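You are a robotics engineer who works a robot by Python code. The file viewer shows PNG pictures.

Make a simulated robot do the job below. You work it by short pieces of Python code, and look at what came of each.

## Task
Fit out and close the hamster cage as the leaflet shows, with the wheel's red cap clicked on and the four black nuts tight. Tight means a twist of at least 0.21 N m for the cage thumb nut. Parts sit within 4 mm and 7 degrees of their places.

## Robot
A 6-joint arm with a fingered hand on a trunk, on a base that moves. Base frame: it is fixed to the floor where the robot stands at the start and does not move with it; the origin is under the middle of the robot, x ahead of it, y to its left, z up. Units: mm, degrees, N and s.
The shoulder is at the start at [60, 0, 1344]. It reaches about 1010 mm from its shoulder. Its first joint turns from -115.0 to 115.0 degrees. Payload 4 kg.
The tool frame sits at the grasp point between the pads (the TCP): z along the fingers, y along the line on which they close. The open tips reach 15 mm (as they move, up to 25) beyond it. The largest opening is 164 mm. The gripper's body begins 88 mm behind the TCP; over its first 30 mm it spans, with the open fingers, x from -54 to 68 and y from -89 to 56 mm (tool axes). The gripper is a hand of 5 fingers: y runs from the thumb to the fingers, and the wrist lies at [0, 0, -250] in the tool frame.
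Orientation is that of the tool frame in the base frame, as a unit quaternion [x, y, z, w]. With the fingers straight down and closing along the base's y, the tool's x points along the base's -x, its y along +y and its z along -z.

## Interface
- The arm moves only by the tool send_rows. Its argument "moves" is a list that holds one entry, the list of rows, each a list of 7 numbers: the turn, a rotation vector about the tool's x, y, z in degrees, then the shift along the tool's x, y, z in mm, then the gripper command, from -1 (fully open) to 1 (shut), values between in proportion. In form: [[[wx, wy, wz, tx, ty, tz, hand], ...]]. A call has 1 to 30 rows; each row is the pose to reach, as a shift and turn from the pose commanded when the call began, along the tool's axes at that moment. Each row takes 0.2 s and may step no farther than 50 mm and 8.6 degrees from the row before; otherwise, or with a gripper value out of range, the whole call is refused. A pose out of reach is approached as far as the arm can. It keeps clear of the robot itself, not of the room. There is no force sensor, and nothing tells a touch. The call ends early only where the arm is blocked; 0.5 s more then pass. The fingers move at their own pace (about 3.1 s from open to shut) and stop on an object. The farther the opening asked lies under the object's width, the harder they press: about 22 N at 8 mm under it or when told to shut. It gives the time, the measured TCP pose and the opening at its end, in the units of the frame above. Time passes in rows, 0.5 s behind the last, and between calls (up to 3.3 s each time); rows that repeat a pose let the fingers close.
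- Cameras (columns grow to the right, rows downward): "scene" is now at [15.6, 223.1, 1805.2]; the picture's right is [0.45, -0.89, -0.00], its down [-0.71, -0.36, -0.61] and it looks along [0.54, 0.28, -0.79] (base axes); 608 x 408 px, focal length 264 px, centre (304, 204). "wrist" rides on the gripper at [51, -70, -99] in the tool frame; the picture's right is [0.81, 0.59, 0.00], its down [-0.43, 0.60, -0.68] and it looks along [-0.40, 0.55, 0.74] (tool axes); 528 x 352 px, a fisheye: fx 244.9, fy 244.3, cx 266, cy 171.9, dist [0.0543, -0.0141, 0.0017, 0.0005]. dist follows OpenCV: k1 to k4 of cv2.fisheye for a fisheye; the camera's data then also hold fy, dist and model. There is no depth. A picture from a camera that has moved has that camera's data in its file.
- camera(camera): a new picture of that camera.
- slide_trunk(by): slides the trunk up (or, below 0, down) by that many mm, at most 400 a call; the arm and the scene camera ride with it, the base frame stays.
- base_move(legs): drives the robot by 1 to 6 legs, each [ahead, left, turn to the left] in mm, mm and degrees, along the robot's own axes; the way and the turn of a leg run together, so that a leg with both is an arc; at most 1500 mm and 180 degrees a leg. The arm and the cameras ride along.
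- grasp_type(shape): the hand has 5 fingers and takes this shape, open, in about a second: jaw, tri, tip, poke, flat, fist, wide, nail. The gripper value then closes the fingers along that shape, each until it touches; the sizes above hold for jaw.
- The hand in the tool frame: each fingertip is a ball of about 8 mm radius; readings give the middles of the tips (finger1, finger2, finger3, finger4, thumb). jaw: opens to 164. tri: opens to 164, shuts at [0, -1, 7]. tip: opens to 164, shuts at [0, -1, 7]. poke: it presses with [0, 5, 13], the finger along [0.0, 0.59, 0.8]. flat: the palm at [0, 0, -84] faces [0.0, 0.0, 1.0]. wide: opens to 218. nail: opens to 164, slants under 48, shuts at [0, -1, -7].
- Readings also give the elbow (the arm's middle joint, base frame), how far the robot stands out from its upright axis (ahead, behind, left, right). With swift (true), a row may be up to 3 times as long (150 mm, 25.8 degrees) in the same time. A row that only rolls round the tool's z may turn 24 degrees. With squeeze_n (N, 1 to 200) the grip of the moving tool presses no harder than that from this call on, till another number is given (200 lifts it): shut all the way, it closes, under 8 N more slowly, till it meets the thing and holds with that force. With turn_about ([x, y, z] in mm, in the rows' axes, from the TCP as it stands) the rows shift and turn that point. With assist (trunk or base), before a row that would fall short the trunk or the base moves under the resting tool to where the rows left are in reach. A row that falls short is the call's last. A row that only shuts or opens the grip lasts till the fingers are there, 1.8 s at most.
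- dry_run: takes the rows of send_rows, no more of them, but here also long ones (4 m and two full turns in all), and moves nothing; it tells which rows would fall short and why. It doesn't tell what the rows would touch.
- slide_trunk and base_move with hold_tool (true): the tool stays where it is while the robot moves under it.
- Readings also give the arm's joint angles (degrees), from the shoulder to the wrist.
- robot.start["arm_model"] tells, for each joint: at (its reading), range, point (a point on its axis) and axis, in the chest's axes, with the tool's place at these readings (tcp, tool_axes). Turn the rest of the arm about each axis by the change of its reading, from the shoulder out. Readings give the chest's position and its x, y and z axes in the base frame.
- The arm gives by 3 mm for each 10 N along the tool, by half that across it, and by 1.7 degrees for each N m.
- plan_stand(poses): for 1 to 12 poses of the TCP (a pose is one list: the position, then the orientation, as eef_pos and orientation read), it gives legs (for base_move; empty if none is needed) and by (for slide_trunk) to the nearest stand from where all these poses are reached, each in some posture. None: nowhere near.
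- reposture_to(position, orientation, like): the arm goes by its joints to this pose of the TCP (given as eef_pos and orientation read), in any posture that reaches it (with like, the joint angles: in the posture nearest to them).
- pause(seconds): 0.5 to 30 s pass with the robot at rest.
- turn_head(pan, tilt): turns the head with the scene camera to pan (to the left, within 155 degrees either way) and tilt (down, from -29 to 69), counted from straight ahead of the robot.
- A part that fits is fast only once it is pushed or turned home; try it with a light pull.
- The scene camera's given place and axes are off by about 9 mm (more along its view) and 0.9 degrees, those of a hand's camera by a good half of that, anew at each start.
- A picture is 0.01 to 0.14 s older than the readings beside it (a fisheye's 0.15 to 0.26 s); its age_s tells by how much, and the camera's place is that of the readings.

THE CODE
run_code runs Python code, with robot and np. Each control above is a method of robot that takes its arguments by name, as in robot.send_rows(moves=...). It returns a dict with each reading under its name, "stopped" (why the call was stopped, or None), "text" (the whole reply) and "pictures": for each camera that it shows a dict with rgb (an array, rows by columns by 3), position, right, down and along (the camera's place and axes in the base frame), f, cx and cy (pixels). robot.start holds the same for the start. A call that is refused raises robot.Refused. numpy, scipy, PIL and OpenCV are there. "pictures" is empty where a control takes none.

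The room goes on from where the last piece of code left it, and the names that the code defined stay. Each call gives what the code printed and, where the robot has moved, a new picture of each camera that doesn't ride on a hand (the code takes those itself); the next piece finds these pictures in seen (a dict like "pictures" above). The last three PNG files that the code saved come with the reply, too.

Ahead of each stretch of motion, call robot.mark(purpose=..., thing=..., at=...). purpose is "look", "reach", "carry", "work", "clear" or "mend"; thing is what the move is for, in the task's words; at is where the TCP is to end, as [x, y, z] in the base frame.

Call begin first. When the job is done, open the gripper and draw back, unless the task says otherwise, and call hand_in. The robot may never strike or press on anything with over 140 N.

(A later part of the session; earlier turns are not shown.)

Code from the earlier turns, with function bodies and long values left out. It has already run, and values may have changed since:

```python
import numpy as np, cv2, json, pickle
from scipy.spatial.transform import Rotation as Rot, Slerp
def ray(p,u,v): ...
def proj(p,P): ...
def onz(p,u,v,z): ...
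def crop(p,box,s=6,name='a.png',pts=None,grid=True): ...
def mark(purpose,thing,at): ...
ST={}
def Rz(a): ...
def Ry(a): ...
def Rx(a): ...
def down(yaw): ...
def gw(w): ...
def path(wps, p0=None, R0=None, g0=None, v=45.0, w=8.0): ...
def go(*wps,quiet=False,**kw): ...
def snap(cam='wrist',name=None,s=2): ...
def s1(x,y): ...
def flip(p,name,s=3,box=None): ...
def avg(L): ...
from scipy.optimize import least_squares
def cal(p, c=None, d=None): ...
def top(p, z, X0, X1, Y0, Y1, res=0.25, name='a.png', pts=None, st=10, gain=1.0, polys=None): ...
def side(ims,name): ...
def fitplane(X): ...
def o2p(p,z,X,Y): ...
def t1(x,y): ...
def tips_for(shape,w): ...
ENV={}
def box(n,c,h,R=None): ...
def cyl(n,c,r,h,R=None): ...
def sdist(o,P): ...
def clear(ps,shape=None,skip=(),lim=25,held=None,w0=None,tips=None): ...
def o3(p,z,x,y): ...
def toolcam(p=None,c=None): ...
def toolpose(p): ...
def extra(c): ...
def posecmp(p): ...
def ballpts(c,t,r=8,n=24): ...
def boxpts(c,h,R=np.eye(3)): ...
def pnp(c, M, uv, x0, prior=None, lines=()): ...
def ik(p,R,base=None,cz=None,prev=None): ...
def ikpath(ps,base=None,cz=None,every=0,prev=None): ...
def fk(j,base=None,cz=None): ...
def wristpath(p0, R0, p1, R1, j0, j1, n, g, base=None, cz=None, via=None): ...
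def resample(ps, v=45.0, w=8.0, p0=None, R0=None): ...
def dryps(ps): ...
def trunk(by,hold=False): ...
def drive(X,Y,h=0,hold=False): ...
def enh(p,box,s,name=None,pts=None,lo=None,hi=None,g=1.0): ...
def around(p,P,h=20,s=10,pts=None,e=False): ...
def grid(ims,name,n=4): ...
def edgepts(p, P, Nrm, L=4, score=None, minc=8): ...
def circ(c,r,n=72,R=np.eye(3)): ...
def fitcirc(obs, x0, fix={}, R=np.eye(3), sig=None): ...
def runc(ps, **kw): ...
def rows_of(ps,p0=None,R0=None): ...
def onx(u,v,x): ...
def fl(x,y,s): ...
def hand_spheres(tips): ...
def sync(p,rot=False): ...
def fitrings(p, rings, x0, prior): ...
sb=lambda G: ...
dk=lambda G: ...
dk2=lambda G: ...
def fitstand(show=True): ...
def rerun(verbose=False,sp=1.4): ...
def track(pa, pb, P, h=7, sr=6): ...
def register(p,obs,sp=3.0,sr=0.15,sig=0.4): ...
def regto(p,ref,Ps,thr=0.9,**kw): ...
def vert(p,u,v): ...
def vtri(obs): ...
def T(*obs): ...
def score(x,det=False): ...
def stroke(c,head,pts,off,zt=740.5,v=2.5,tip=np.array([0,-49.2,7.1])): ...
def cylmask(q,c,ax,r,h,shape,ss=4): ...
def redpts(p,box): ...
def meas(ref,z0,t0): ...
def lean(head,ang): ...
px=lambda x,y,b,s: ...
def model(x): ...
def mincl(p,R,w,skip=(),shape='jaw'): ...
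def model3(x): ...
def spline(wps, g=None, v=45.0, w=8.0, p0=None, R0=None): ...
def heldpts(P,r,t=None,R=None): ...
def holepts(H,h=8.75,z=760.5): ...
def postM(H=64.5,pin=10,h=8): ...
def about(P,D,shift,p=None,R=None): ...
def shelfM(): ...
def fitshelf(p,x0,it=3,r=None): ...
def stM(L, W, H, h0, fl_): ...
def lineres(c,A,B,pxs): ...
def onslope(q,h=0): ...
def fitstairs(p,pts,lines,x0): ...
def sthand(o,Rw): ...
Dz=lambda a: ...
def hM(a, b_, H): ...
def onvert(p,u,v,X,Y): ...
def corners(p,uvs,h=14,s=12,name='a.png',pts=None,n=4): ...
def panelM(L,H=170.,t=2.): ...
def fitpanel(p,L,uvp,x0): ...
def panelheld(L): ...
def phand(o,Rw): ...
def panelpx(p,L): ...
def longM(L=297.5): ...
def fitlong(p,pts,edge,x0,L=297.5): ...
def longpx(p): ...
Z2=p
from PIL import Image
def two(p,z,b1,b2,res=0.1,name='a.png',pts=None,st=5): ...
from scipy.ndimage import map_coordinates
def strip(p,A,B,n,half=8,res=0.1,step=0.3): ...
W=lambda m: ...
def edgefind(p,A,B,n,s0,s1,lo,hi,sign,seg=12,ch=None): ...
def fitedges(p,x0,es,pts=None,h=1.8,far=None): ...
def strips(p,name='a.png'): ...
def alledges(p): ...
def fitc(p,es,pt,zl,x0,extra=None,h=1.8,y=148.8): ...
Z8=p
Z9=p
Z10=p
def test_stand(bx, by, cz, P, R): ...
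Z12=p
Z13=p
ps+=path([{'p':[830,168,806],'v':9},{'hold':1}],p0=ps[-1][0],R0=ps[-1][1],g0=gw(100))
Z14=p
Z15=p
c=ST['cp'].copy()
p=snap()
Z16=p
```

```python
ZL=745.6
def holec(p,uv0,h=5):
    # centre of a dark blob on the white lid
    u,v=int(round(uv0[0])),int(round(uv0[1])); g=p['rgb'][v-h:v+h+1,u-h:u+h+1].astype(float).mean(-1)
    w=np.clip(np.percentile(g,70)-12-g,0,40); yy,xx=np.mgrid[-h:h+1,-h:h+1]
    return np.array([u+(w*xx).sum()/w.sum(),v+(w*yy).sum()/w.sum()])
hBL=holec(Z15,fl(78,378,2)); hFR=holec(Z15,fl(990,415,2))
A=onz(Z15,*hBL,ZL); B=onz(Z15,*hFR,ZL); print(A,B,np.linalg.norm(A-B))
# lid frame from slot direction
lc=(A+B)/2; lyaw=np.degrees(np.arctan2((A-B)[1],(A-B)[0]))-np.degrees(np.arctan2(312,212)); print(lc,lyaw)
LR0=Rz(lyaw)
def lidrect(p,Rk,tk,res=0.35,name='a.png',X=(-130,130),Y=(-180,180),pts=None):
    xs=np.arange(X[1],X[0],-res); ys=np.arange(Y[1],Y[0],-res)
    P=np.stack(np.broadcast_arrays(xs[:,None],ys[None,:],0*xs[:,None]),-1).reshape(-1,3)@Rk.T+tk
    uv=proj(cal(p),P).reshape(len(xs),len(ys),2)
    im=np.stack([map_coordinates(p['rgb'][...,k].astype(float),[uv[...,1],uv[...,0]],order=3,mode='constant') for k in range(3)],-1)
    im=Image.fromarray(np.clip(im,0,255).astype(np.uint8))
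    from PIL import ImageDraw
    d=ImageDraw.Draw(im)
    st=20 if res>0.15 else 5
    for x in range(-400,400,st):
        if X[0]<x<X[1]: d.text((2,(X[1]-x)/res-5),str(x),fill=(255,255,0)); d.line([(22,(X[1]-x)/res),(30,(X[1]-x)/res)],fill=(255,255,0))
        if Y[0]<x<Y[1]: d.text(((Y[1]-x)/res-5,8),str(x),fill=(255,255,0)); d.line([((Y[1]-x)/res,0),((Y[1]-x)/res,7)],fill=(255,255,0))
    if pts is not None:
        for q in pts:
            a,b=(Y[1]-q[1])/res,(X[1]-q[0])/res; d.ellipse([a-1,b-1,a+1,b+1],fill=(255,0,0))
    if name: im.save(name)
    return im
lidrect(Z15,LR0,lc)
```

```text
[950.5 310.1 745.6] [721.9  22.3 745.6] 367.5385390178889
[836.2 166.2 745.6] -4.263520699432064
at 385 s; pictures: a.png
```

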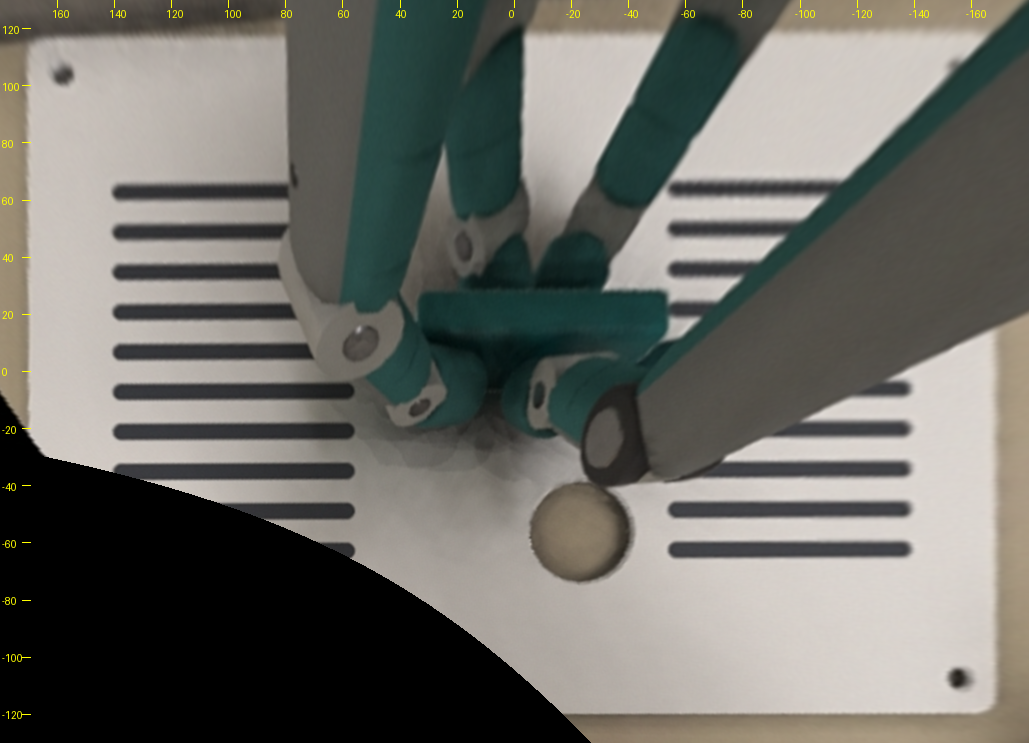

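```python
def lidobs(p,Rk,tk,span=6.5):
    c=cal(p); rgb=p['rgb'].astype(float); g=rgb.mean(-1); obs=[]
    def prof(m,d,L):
        w=np.arange(-L,L+1e-6,0.1); P=(np.array(m,float)+w[:,None]*np.array(d,float))@Rk.T+tk; uv=proj(c,P)
        if uv[:,0].min()<2 or uv[:,0].max()>525 or uv[:,1].min()<2 or uv[:,1].max()>349: return None
        return w,map_coordinates(g,[uv[:,1],uv[:,0]],order=3),uv
    for sy in (1,-1):
        for x in np.arange(-63,64,14):
            for y in (62,80,97,114,132):
                q=prof([x,sy*y,0],[1,0,0],span)
                if q is None: continue
                w,v,uv=q; hi=min(v[:5].mean(),v[-5:].mean()); 
                if hi<140 or abs(v[:5].mean()-v[-5:].mean())>22 or v.min()>hi-60: continue
                k=np.clip(hi-20-v,0,None); w0=(k*w).sum()/k.sum()
                obs.append(([x,sy*y,0],[1,0,0],[np.interp(w0,w,uv[:,0]),np.interp(w0,w,uv[:,1])]))
            for y,dr in ((55.3,-1),(139.3,1)):
                q=prof([x,sy*y,0],[0,sy*dr,0],span)
                if q is None: continue
                w,v,uv=q; hi=v[-8:].mean(); lo=v[:8].mean()
                if hi<140 or lo>hi-80 or lo>110: continue
                k=np.argmax(v>(hi+lo)/2); 
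                if v[k+25:].size and v[k+25:].min()<hi-25: continue
                obs.append(([x,sy*y,0],[0,1,0],uv[k]))
    return obs
def lidfit(p,Rk,tk,it=4,quiet=False):
    c=cal(p)
    for i in range(it):
        obs=lidobs(p,Rk,tk); M=np.array([o[0] for o in obs],float); D=np.array([o[1] for o in obs],float); uv=np.array([o[2] for o in obs]); rr=ray(c,uv[:,0],uv[:,1])
        def f(x):
            R=Rot.from_rotvec(np.radians(x[:3])).as_matrix()@Rk; t=tk+x[3:]; n=R[:,2]
            s=((t-c['position'])@n)/(rr@n); Q=(c['position']+s[:,None]*rr-t)@R
            return ((Q-M)*D).sum(1)*150/s
        s=least_squares(f,np.zeros(6),loss='soft_l1',f_scale=0.2)
        Rk=Rot.from_rotvec(np.radians(s.x[:3])).as_matrix()@Rk; tk=tk+s.x[3:]
    if not quiet:
        with np.printoptions(precision=2): print(len(obs),'rms',round(float(np.sqrt((s.fun**2).mean())),2),'t',tk,'rot',Rot.from_matrix(Rk).as_rotvec(degrees=True))
    return Rk,tk
Ra,ta=lidfit(Z15,Rz(-3.9),np.array([835.5,167,745.6]))
Rb,tb=lidfit(Z14,Rz(0.4),np.array([833.4,167,744.8]))
Rc,tc=lidfit(Z13,Rz(0.6),np.array([830,168.5,744.8]))
t15,R15=toolpose(Z15); t16,R16=toolpose(Z16)
R0=R16@R15.T@Ra; t0=t16+R16@R15.T@(ta-t15)
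lidrect(Z16,R0,t0)
```

```text
69 rms 0.16 t [836.86 167.86 745.68] rot [-0.21 -0.   -4.14]
59 rms 0.14 t [835.49 166.49 743.9 ] rot [ 0.11 -0.24  0.53]
89 rms 0.17 t [833.98 168.39 740.82] rot [ 0.13 -0.09  0.71]
at 385 s; pictures: a.png
```

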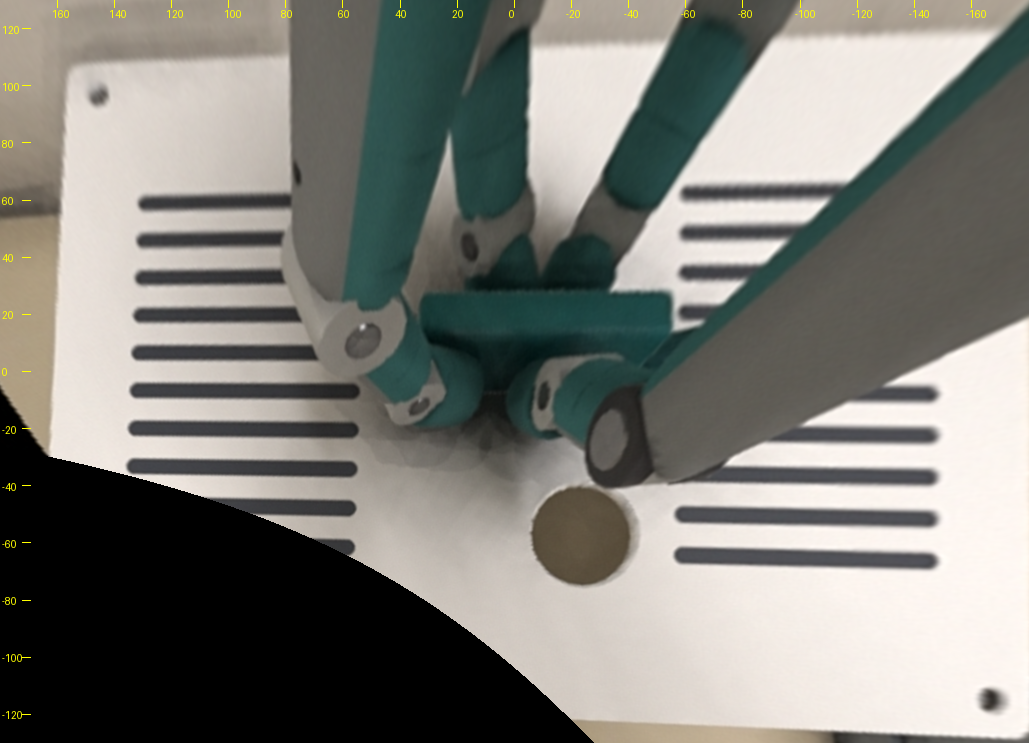

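```python
Rk,tk=lidfit(Z16,Rx(-3.2)@Ry(0.5)@R0,t0+np.array([0,-1,0]),it=6)
l_t=R16.T@(tk-t16); l_R=R16.T@Rk; print(l_t)
lidrect(Z16,Rk,tk)
```

```text
73 rms 0.34 t [829.17 172.29 805.26] rot [-2.56  1.35 -5.95]
[ 1.9  1.7 18. ]
at 385 s; pictures: a.png
```

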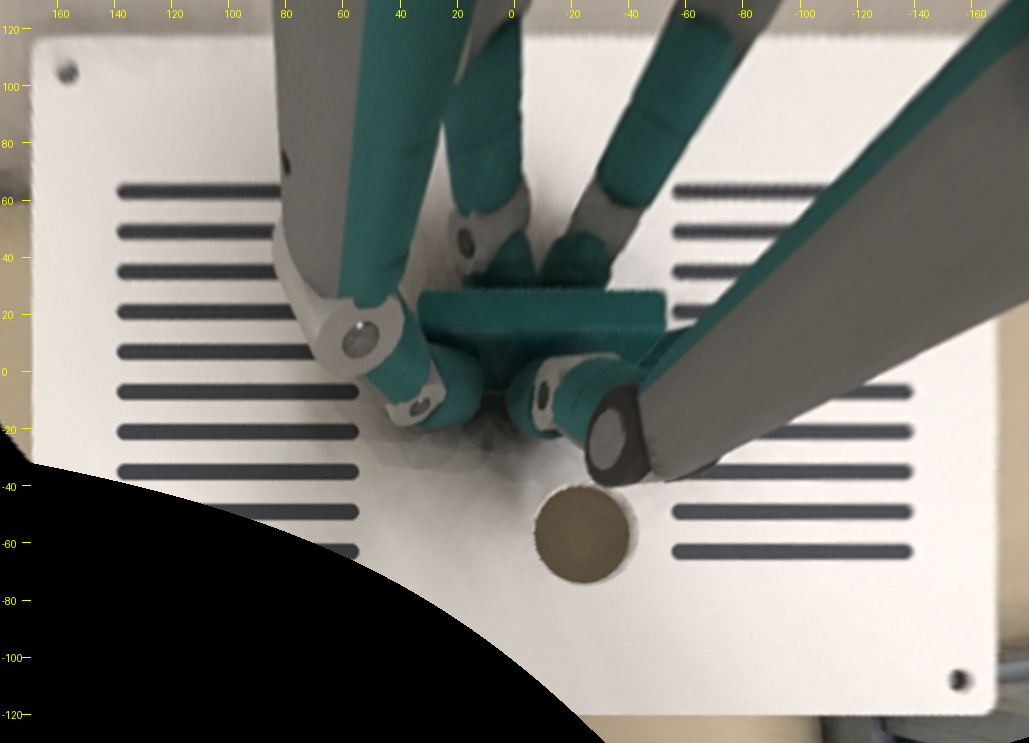

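```python
def lhand(o,Rw): Rh=Rw@l_R.T; return np.array(o,float)-Rh@l_t,Rh
ph,Rh=lhand([571,165,982],Rz(0.55)); print(ph)
ps=spline([([800,176,910],Rh),([700,172,985],None),(ph+np.array([25,0,3]),None)],v=38)
ps+=path([{'p':ph,'v':13},{'hold':1}],p0=ps[-1][0],R0=ps[-1][1])
pts=np.array([[x,y,-2] for x in np.linspace(-120,120,13) for y in np.linspace(-169,169,18)])
lheld=np.c_[pts@l_R.T+l_t,np.full(len(pts),3.)]
ENV.pop('lid',None); ENV.pop('handle',None)
print(clear(ps,held=lheld,w0=26)); ikpath(ps)
r=runc(ps)
p=snap(); Z17=p; flip(p,'a.png',2)
t,R=toolpose(p); Rk,tk=lidfit(p,R@l_R,t+R@l_t); print(R.T@(tk-t))
```

```text
[569.3 162.  999.9]
rows 13 clear: [('wall', (24.4, 'held', 0))]
{'wall': (24.4, 'held', 0)}
margin [ 74.8  41.4  27.5 161.2  31.  144.4] max step [2.  6.3 7.2 1.1 2.3 3.1] last [-37.2  23.4 119.5   2.7  34.5  27.6]
t 387.8 p [ 568.6  162.  1001.3] cmd [569.3 162.  999.9] rot err [ 0.1 -0.1  0. ] w 26.3 J [-37.3, 22.6, 0.0, 120.2, 2.9, 34.6, 27.4] base [ 145.3 -121.2   -0.2] chest z 1238.8 stopped None
wrist pic 405
73 rms 0.2 t [570.09 164.52 983.15] rot [-0.33  0.33 -0.6 ]
[ 2.2  1.8 18.2]
at 388 s; pictures: scene, a.png
```

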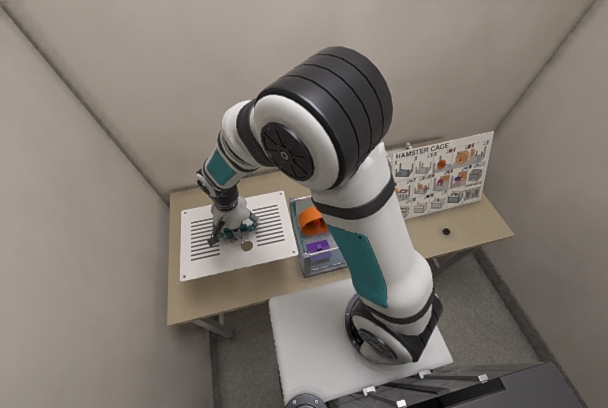

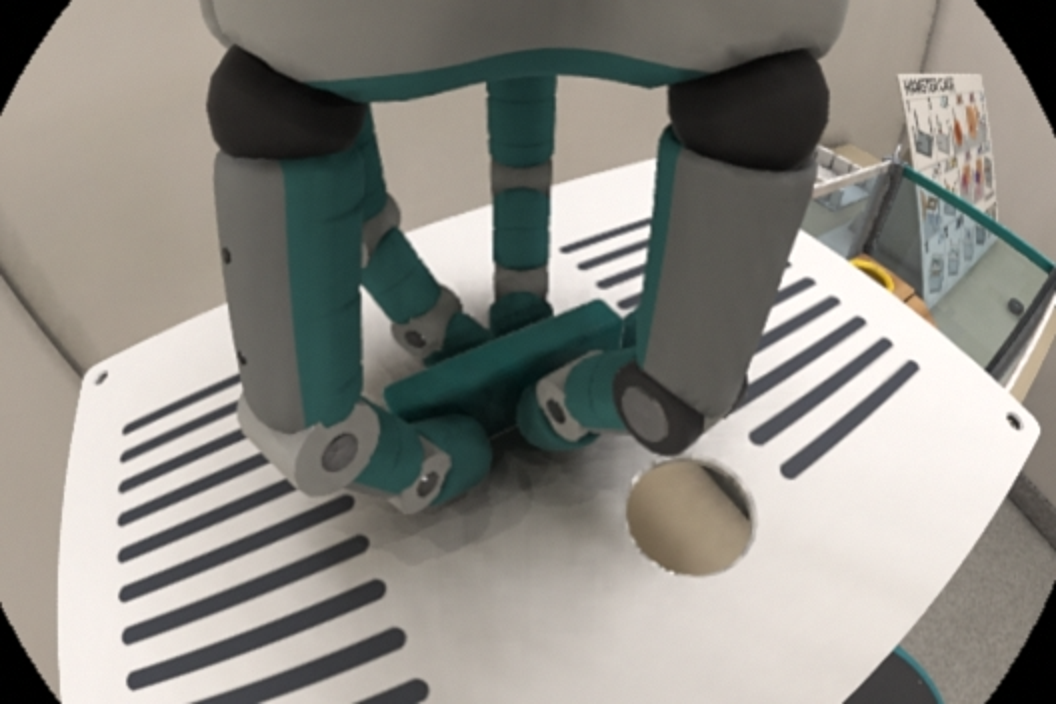

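```python
r=drive(143,-411)
p=snap(); Z18=p; flip(p,'a.png',2)
t,R=toolpose(p); Rk,tk=lidfit(p,R@l_R,t+R@l_t); print(R.T@(tk-t)); l_t=R.T@(tk-t); l_R=R.T@Rk
print(ST['r']['fingertips'])
```

```text
t 390.4 p [ 565.3 -123.  1000.7] cmd [ 565.3 -123.  1000.7] rot err [0. 0. 0.] w 26.6 J [-37.3, 22.6, 0.0, 120.1, 2.9, 34.6, 27.5] base [ 142.4 -406.1    0. ] chest z 1239.0 stopped None
wrist pic 406
75 rms 0.19 t [ 568.2  -120.39  982.98] rot [ 0.02  0.65 -0.27]
[ 2.3  1.8 18.1]
[[27.0, -9.4, 3.3], [4.8, 12.5, 5.8], [-7.3, 9.7, 6.6], [-35.3, -10.1, 4.2], [-0.8, -13.1, 5.2]]
at 390 s; pictures: scene, a.png
```

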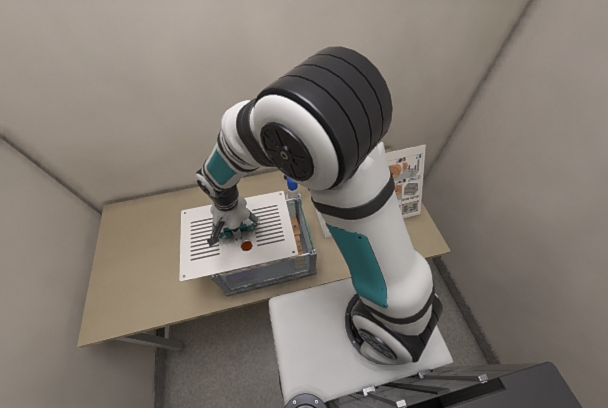

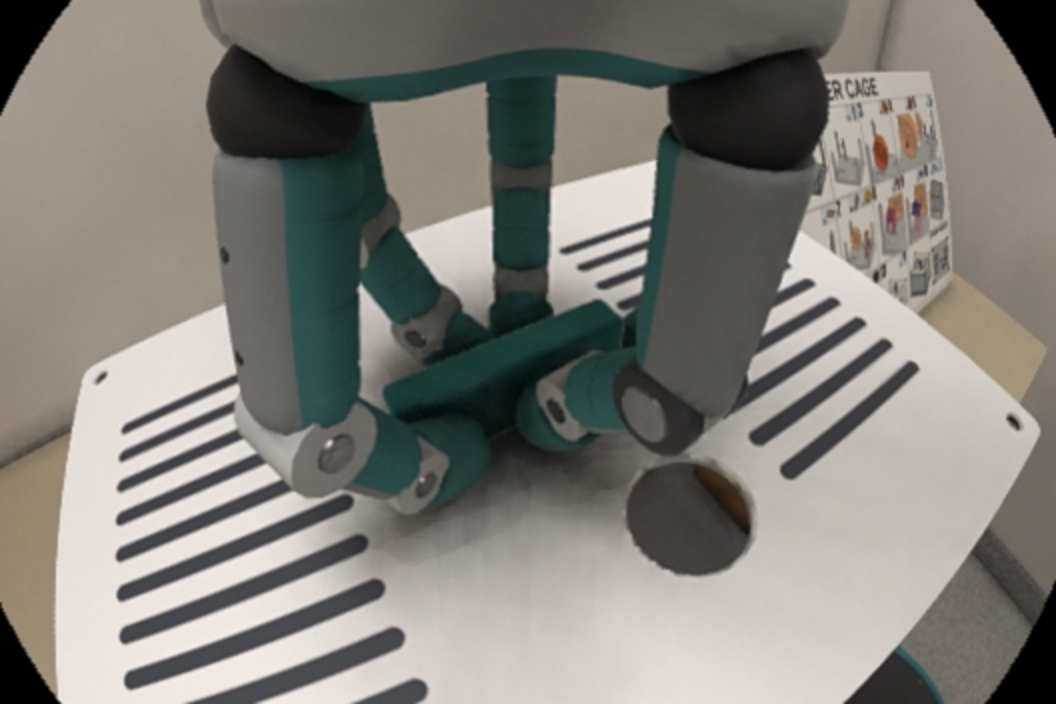

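```python
ph,Rh=lhand([571.5-38,-184.5+42,962],Rz(0.55)); print(ph)
r=go({'p':ph+np.array([4,3,5]),'R':Rh,'v':22},{'p':ph,'v':8},{'hold':2})
p=snap(); Z19=p; flip(p,'a.png',2)
t,R=toolpose(p); Rk,tk=lidfit(p,R@l_R,t+R@l_t); print(R.T@(tk-t))
cv=corners(p,proj(cal(p),np.array([[670,-20,950],[460,-335,950]])),h=36,s=7,name='b.png',n=2)
```

```text
[ 531.5 -146.   979.9]
t 392.1 p [ 531.6 -145.3  980.4] cmd [ 531.5 -146.   979.9] rot err [ 0.1 -0.  -0. ] w 26.6 J [-37.9, 20.5, 0.0, 128.0, 2.8, 28.1, 27.2] base [ 142.4 -406.1    0. ] chest z 1239.0 stopped None
wrist pic 407
76 rms 0.19 t [ 534.08 -143.45  962.67] rot [-0.   -0.24  0.36]
[ 2.3  1.8 18.1]
at 392 s; pictures: scene, a.png, b.png
```

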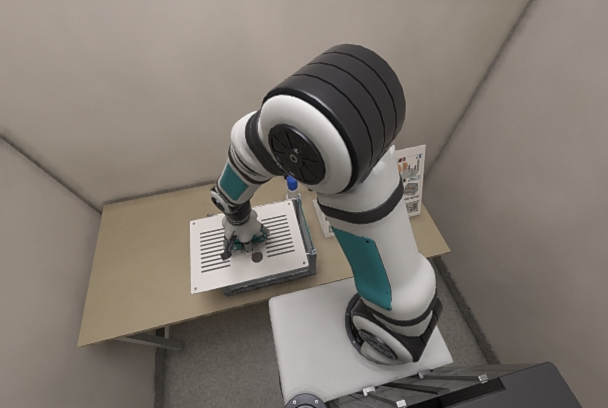

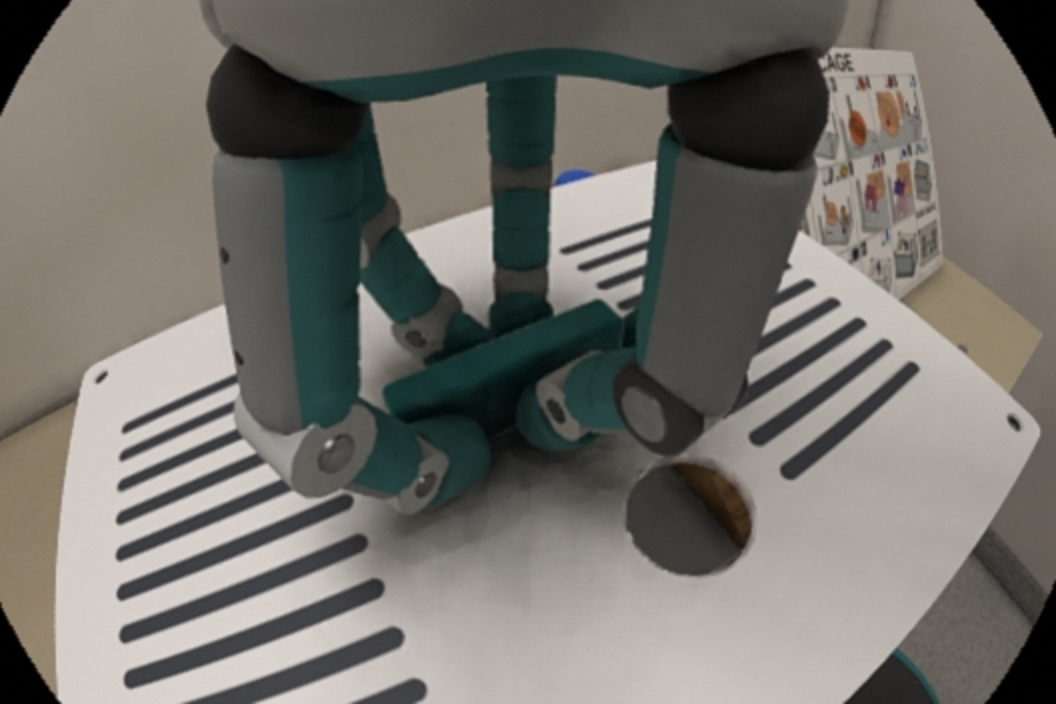

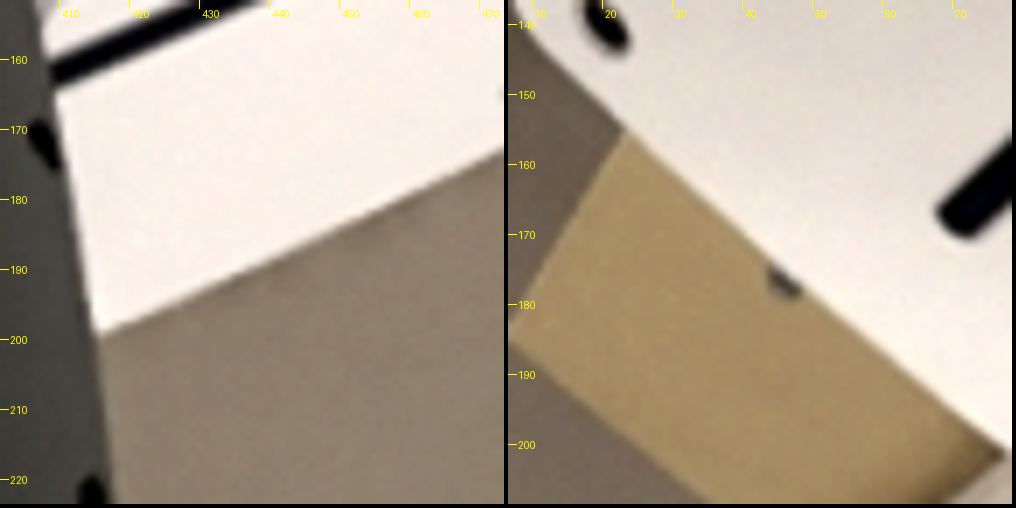

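```python
for z in (952,950,948,946,944): print(z,onz(Z19,46,176.5,z), onz(Z19,*cv(785,280),z))
print(cal(Z19)['position'])
# stud top from earlier pictures, triangulated
for q in (Z8,Z9,Z12,Z2):
    print(proj(cal(q),np.array([[675.7,-27.3,949],[464.5,-342,949],[678.3,-340.5,949]])))
ims=[]
for q in (Z2,Z8,Z10,Z12):
    for P in ([675.7,-27.3,945],[464.5,-342,945]):
        u,v=proj(cal(q),np.array([P]))[0]; b=(int(np.clip(round(u)-16,0,496)),int(np.clip(round(v)-16,0,320)))
        ims.append(enh(q,(b[0],b[1],b[0]+32,b[1]+32),8,pts=proj(cal(q),np.array([[P[0],P[1],930.5],[P[0],P[1],949]]))))
grid(ims,'a.png',4)
```

```text
952 [ 466.9 -327.4  952. ] [ 466.9 -327.3  952. ]
950 [ 467.1 -330.8  950. ] [ 467.2 -330.7  950. ]
948 [ 467.4 -334.2  948. ] [ 467.4 -334.1  948. ]
946 [ 467.6 -337.6  946. ] [ 467.6 -337.5  946. ]
944 [ 467.8 -341.   944. ] [ 467.9 -340.9  944. ]
[ 446.9 -110.  1082. ]
[[396.7  10.5]
 [ 70.5  43. ]
 [181.6 154. ]]
[[402.4  12. ]
 [ 68.7  41.5]
 [180.7 154.8]]
[[464.8  19.6]
 [ -8.4  65.1]
 [150.5 202. ]]
[[394.9   9.3]
 [ 82.8  29.4]
 [188.4 139.5]]
at 392 s; pictures: a.png
```

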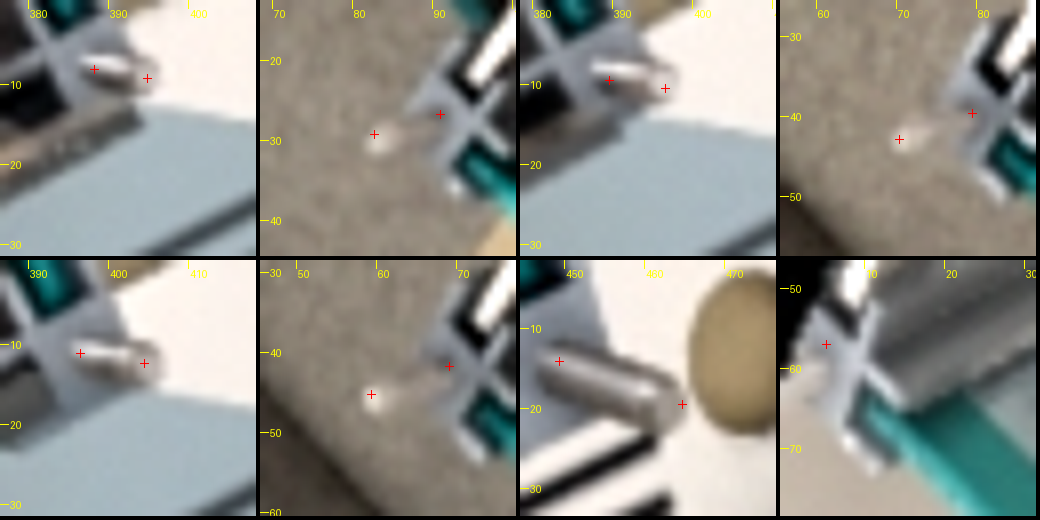

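```python
cvA=corners(Z12,[fl(919,99,2),fl(1030,385,2),fl(938,312,2),fl(581,280,2)],h=14,s=9,name='a.png',n=4)
cvB=corners(Z19,[fl(913,52,2),fl(1043,335,2),fl(945,262,2),fl(575,178,2)],h=14,s=9,name='b.png',n=4)
s=snap('scene'); crop(s,(180,180,330,305),7,'c.png')
```

```text
scene pic 408
at 392 s; pictures: a.png, b.png, c.png
```

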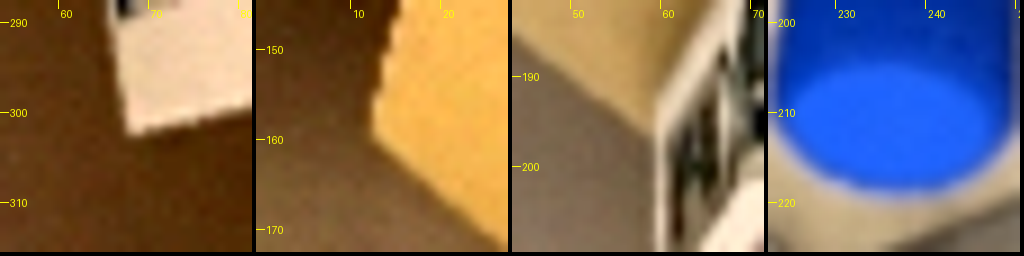

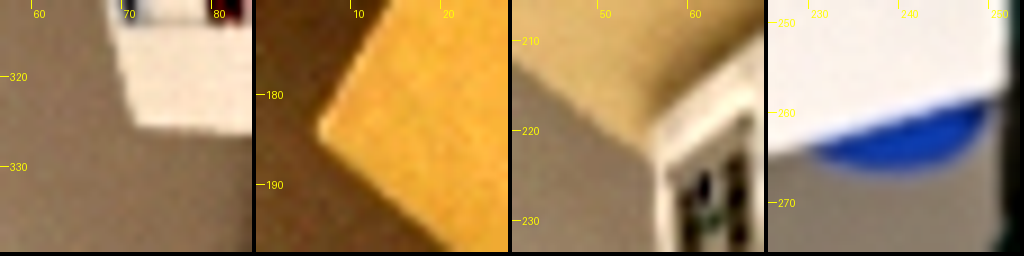

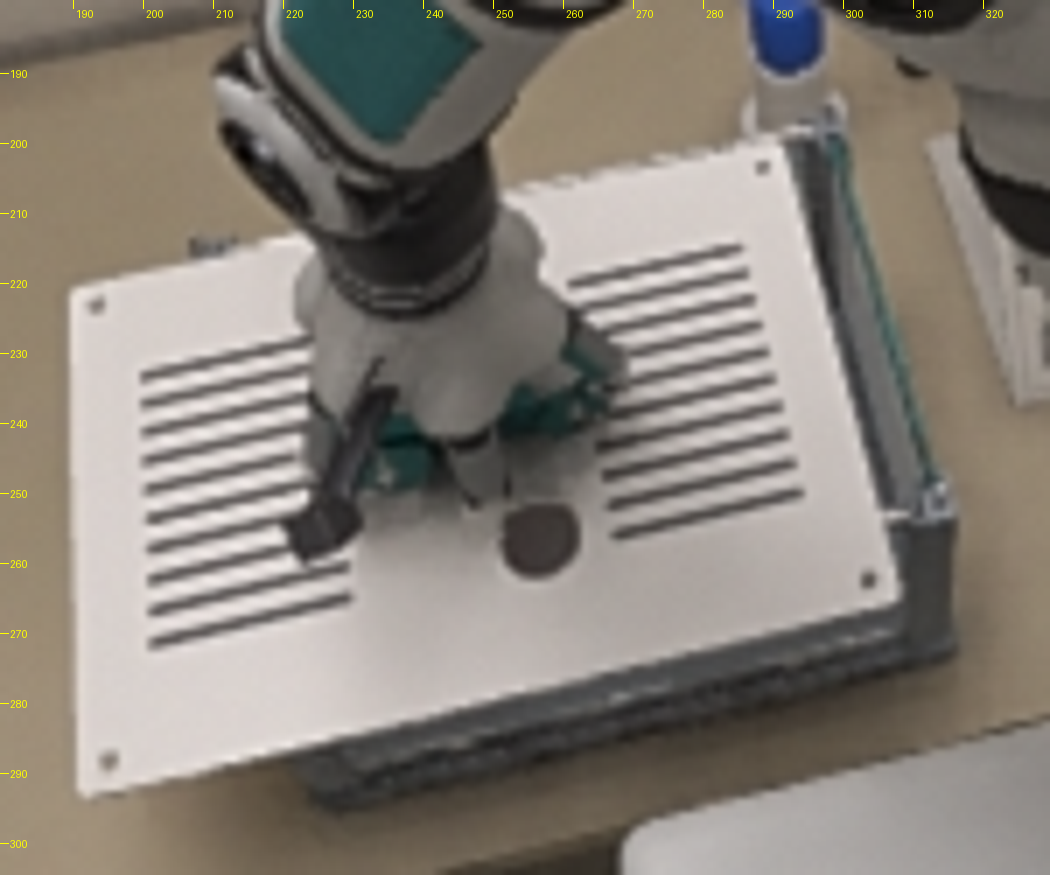

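```python
S19=s
for a,b,z in [(cvA(127,137),cvB(133,127),None),(cvA(370,133),cvB(314,133),740.5),(cvA(655,110),cvB(645,135),741.5)]:
    if z: print(onz(Z12,*a,z),onz(Z19,*b,z))
    else: print(T((Z12,*a),(Z19,*b)))
print('bottle',onz(Z12,*cvA(885,128),869), proj(cal(Z19),circ(onz(Z12,*cvA(885,128),869),19,8)))
# scene: lid holes -> offsets
b0=(180,180); P=lambda x,y:(b0[0]+x/7-.5,b0[1]+y/7-.5)
HL=dict(BL=[104.7,156.8,0],FR=[-107.7,-156.5,0],BR=[104.7,-156.5,0],FL=[-107.7,156.8,0])
hs=dict(BL=P(97,304),BR=P(763,167),FR=P(869,580),FL=P(109,761))
for k in hs: print(k,W(HL[k]),onz(S19,*hs[k],962.7))
for k,uv in dict(FR=P(934,500),BR=P(824,127),BL=P(205,248)).items(): print(k,onz(S19,*uv,932))
top(S19,930.5,430,510,-380,-300,res=0.16,name='a.png',st=10)
```

```text
[747.7, -845.1, 1006.0] err 0.1
[ 747.7 -845.1 1006. ]
[ 420.6 -876.   740.5] [ 417.9 -871.5  740.5]
[ 597.  -853.4  741.5] [ 597.7 -853.3  741.5]
bottle [ 812.6 -346.6  869. ] [[[ 242.8  264.4]
  [ 247.1  261.8]
  [ 246.   258.5]
  [ 239.7  256.5]
  [ 232.   257. ]
  [ 227.8  259.7]
  [ 229.4  263. ]
  [ 235.5  264.8]]

 [[ 218.  -121.6]
  [ 218.2 -121.7]
  [ 218.2 -121.9]
  [ 218.  -122. ]
  [ 217.8 -122. ]
  [ 217.7 -121.8]
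  [ 217.7 -121.7]
  [ 217.8 -121.6]]]
BL [637.8  14.  963.1] [614.9   0.7 962.7]
BR [ 639.8 -299.3  963.1] [ 614.3 -301.7  962.7]
FR [ 427.4 -300.6  962.2] [ 409.3 -301.8  962.7]
FL [425.4  12.7 962.2] [409.5   1.4 962.7]
FR [ 448.1 -340.6  932. ]
BR [ 649.  -338.3  932. ]
BL [652.4 -39.4 932. ]
at 392 s; pictures: a.png
```

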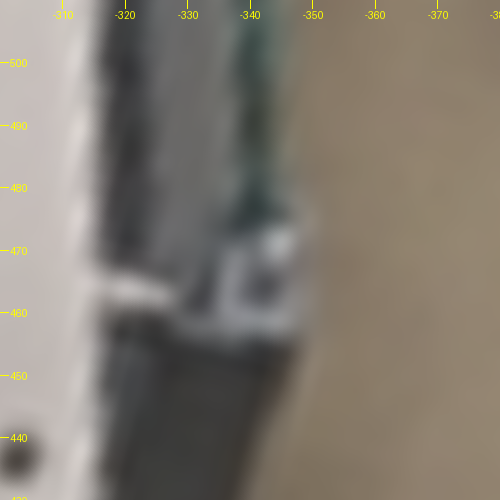

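```python
c=ST['cp'].copy()
mark('look','lid',c+np.array([-8,8,-5]))
r=go({'p':c+np.array([-8,8,-5]),'v':7},{'hold':2})
p=snap(); Z20=p
t,R=toolpose(p); Rk,tk=lidfit(p,R@l_R,t+R@l_t); print(R.T@(tk-t))
cv=corners(p,list(proj(cal(p),np.array([[675.7,-27.3,945],[466,-340,945]])))+list(proj(cal(p),np.array([W(HL['BL']),W(HL['FR'])]))),h=10,s=24,name='b.png',n=2)
```

```text
t 393.6 p [ 523.8 -137.2  976.9] cmd [ 523.5 -138.   974.9] rot err [ 0.1 -0.  -0. ] w 26.7 J [-39.4, 21.0, 0.0, 128.2, 2.7, 27.3, 28.8] base [ 142.4 -406.1    0. ] chest z 1239.0 stopped None
wrist pic 409
75 rms 0.19 t [ 526.79 -135.97  958.79] rot [ 0.07 -0.13  0.32]
[ 2.3  1.8 18.1]
at 394 s; pictures: scene, b.png
```

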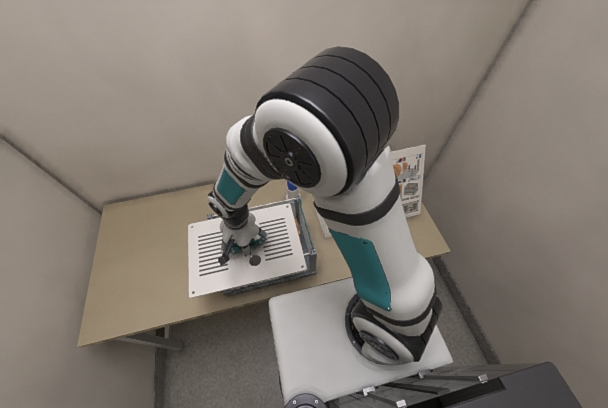

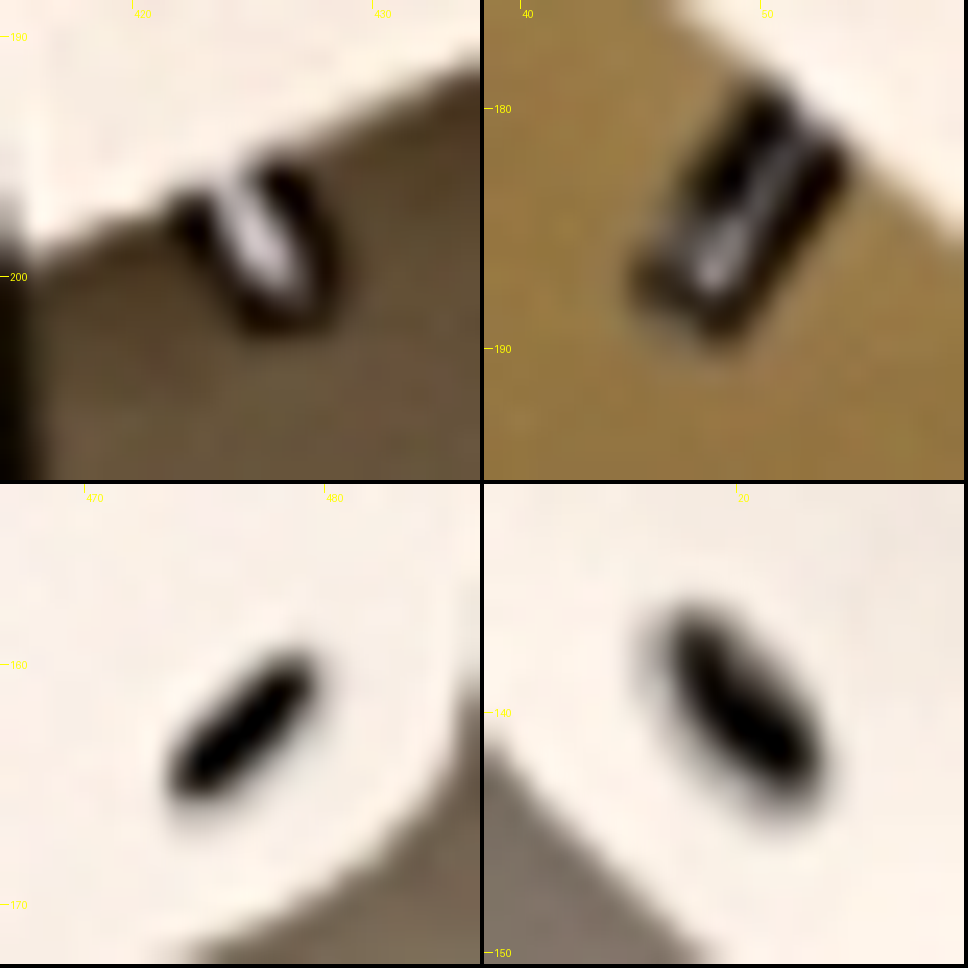

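```python
L=[snap() for _ in range(5)]; Z20a=avg([Z20]+L)
def lr(p,z,cx,cy,h=12,res=0.05,pts=None):
    im=lidrect(p,Rk,tk+Rk@np.array([0,0,z]),res=res,name=None,X=(cx-h,cx+h),Y=(cy-h,cy+h),pts=pts); return im
sBL=Rk.T@(np.array([676.5,-27,947])-tk); sFR=Rk.T@(np.array([466,-339,947])-tk); print(sBL,sFR)
grid([lr(Z20a,0,104.7,156.8),lr(Z20a,0,-107.7,-156.5),lr(Z20a,-12,*sBL[:2]),lr(Z20a,-12,*sFR[:2])],'a.png',2)
```

```text
wrist pic 410
wrist pic 411
wrist pic 412
wrist pic 413
wrist pic 414
[150.3 108.1 -12.3] [ -61.9 -202.7  -11.4]
at 394 s; pictures: a.png
```

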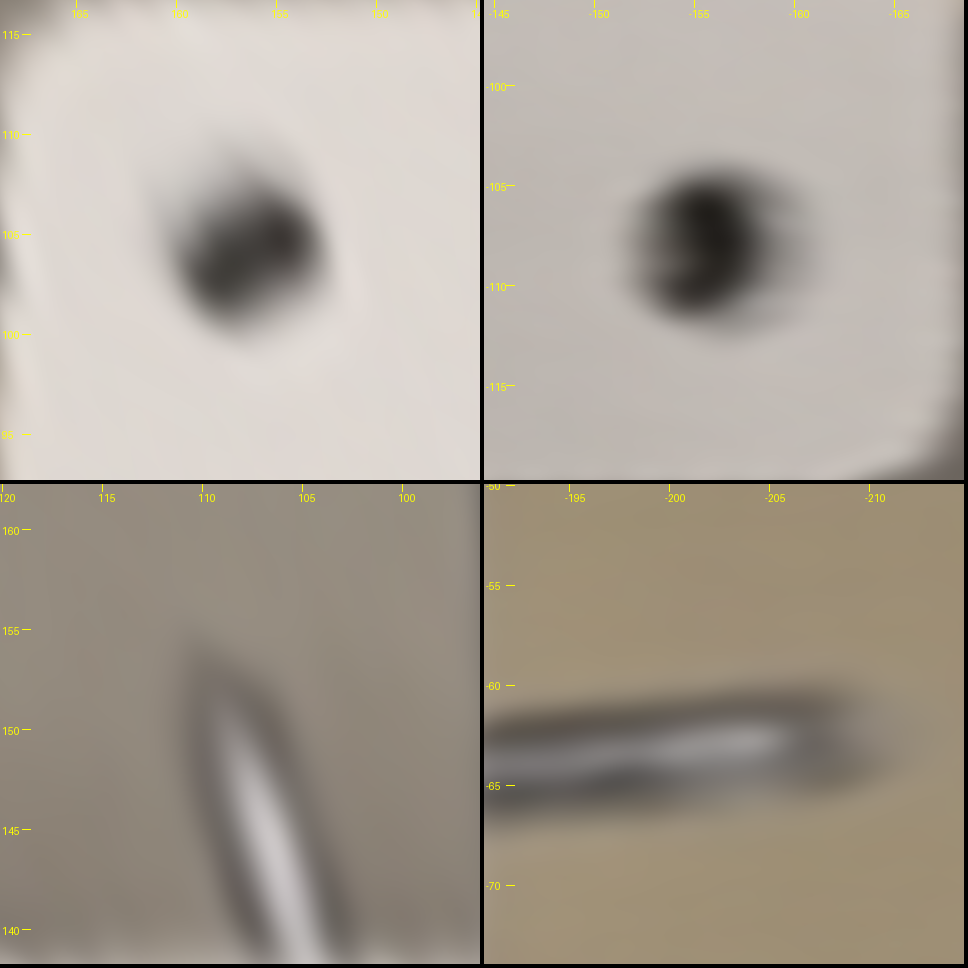

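```python
tgt=tk+Rk@np.array([44.7,-49.65,0]); Rt=Rz(0.14)@Rk; print(tgt)
t20=t.copy(); R20=R.copy()
Pb=tk+(ST['cp']-t)
pp,RR=about(Pb,Rz(0.14)@Ry(0.1),[tgt[0]-tk[0],tgt[1]-tk[1],-2])
mark('carry','lid',pp+np.array([0,0,-24]))
r=go({'p':pp+np.array([-5,5,0]),'R':RR,'v':22},{'p':pp,'v':7},{'hold':2})
p=snap(); Z21=p
t,R=toolpose(p); Rk,tk=lidfit(p,R@l_R,t+R@l_t); print(R.T@(tk-t), tk-tgt)
flip(p,'a.png',2)
```

```text
[ 571.8 -185.4  958.8]
t 395.6 p [ 567.5 -185.8  972.9] cmd [ 568.5 -187.4  972.9] rot err [ 0.1 -0.  -0.2] w 26.7 J [-30.3, 22.4, 0.0, 126.6, 3.9, 28.0, 18.6] base [ 142.4 -406.1    0. ] chest z 1239.0 stopped None
wrist pic 415
76 rms 0.2 t [ 570.2  -183.49  955.81] rot [-0.13 -0.17  0.45]
[ 2.4  1.8 18.1] [-1.6  1.9 -3. ]
at 396 s; pictures: scene, a.png
```

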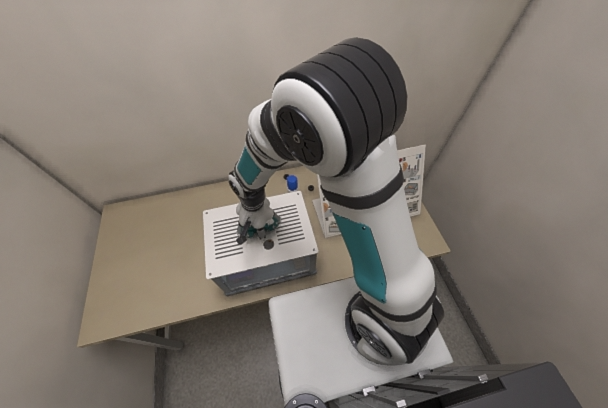

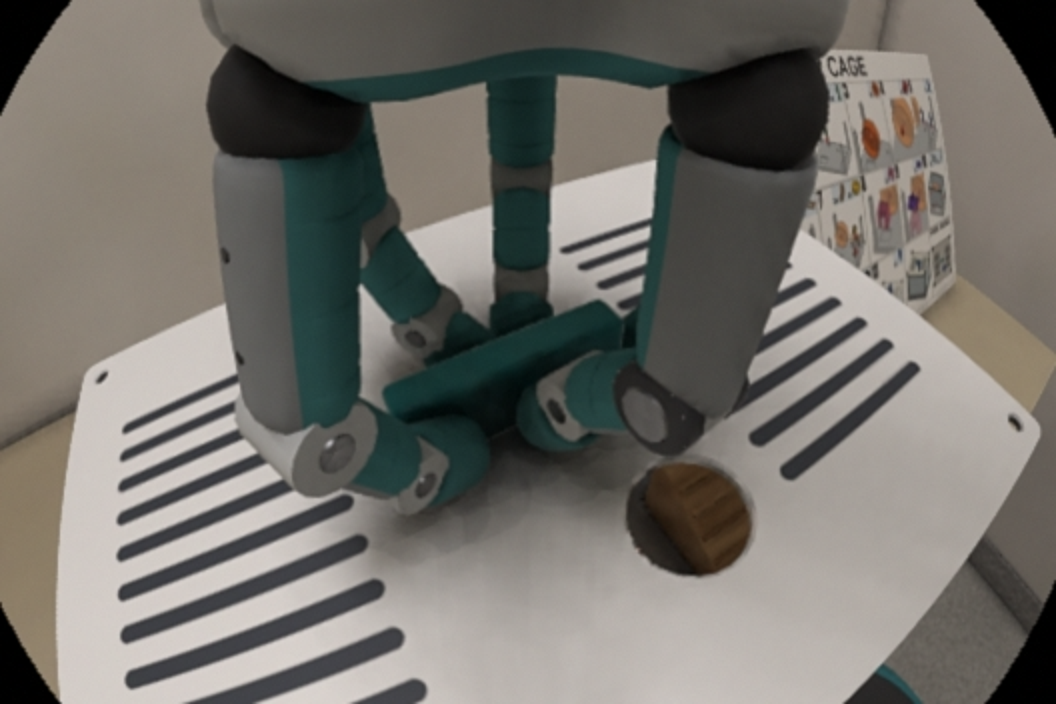

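```python
c=ST['cp'].copy()
r=go({'p':c+np.array([1.5,-1.4,-3.5])},{'hold':2})
p=snap(); Z22=p
t,R=toolpose(p); Rk,tk=lidfit(p,R@l_R,t+R@l_t); print(R.T@(tk-t), tk-tgt, t, t20)
grid([lr(Z22,0,104.7,156.8),lr(Z22,0,-107.7,-156.5)],'a.png',2)
s=snap('scene'); crop(s,(195,180,330,300),7,'c.png')
```

```text
t 396.9 p [ 571.  -187.6  968.7] cmd [ 570.  -188.8  969.4] rot err [ 0.1 -0.1 -0.1] w 26.9 J [-29.9, 23.0, 0.0, 126.4, 4.1, 27.6, 18.0] base [ 142.4 -406.1    0. ] chest z 1239.0 stopped None
wrist pic 416
76 rms 0.19 t [ 572.21 -184.94  952.28] rot [ 0.06 -0.03  0.47]
[ 2.4  1.7 18.1] [ 0.4  0.4 -6.6] [ 570.4 -188.6  970.2] [ 524.8 -139.5  976.6]
scene pic 417
at 397 s; pictures: scene, a.png, c.png
```

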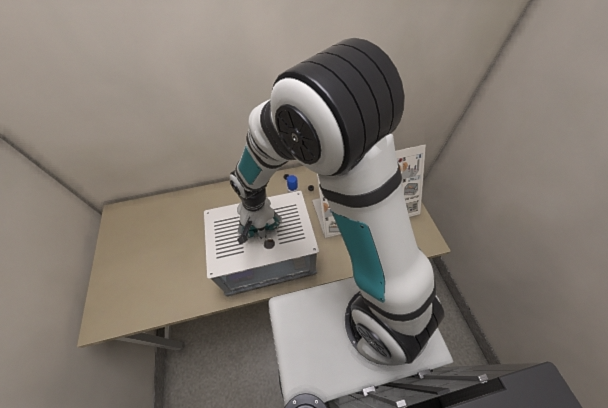

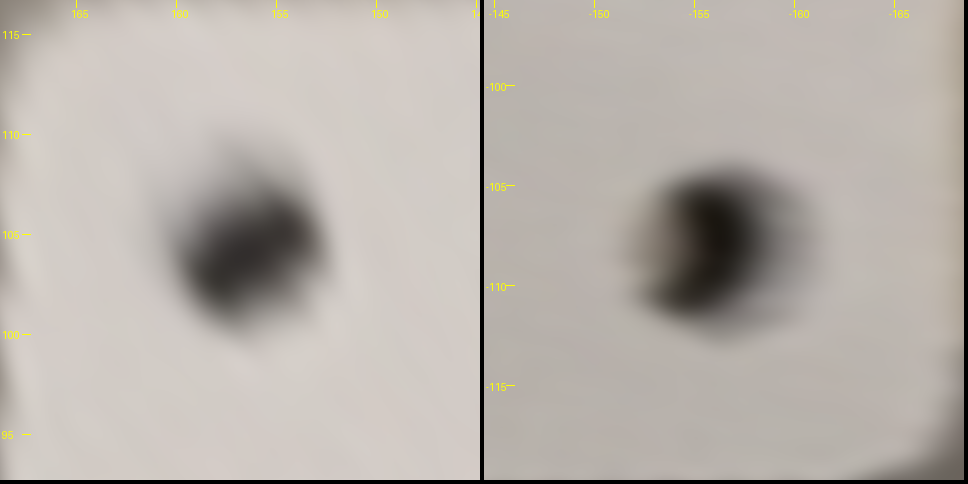

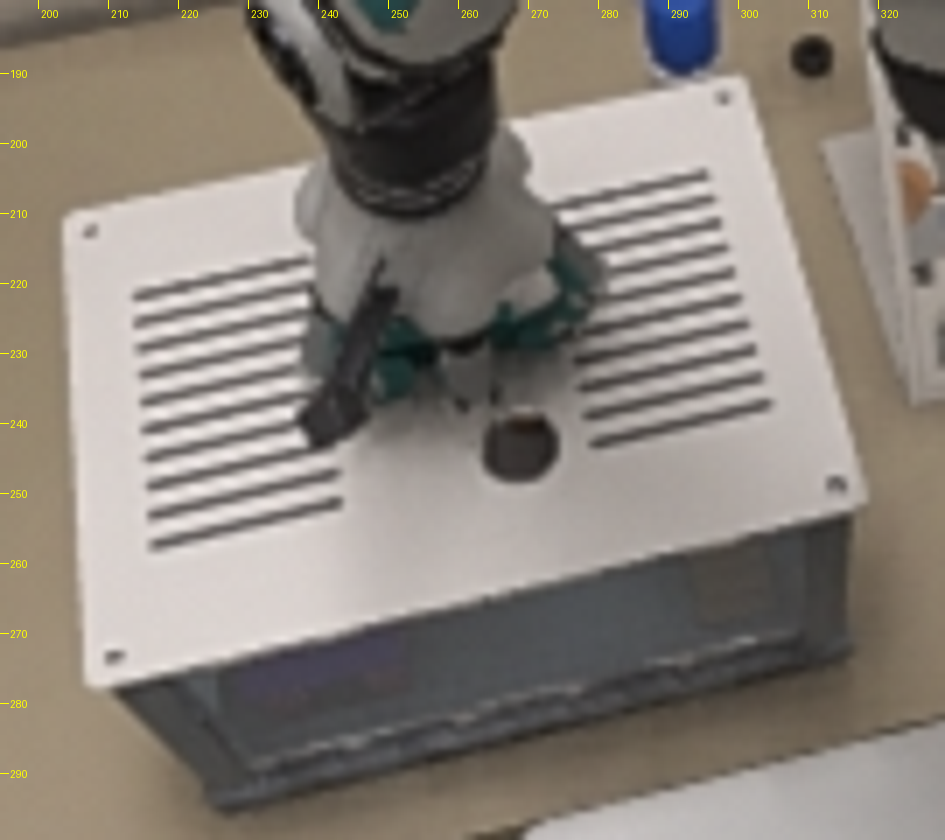

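```python
c=ST['cp'].copy()
r=go({'p':c+np.array([0,0,-8]),'v':3},{'hold':1})
p=snap(); Z23=p
t,R=toolpose(p); Rk,tk=lidfit(p,R@l_R,t+R@l_t); print(R.T@(tk-t), tk-tgt)
grid([lr(p,0,104.7,156.8,h=16,res=0.066),lr(p,0,-107.7,-156.5,h=16,res=0.066)],'a.png',2)
s=snap('scene'); crop(s,(195,180,330,300),7,'c.png')
```

```text
t 398.4 p [ 570.3 -188.3  960.8] cmd [ 570.  -188.8  961.4] rot err [ 0.1 -0.1 -0.1] w 26.9 J [-29.7, 24.3, 0.0, 126.3, 4.3, 26.4, 17.5] base [ 142.4 -406.1    0. ] chest z 1239.0 stopped None
wrist pic 418
74 rms 0.19 t [ 573.21 -184.56  943.58] rot [-0.19 -0.19  0.58]
[ 3.1  1.6 18. ] [  1.4   0.8 -15.3]
scene pic 419
at 398 s; pictures: scene, a.png, c.png
```

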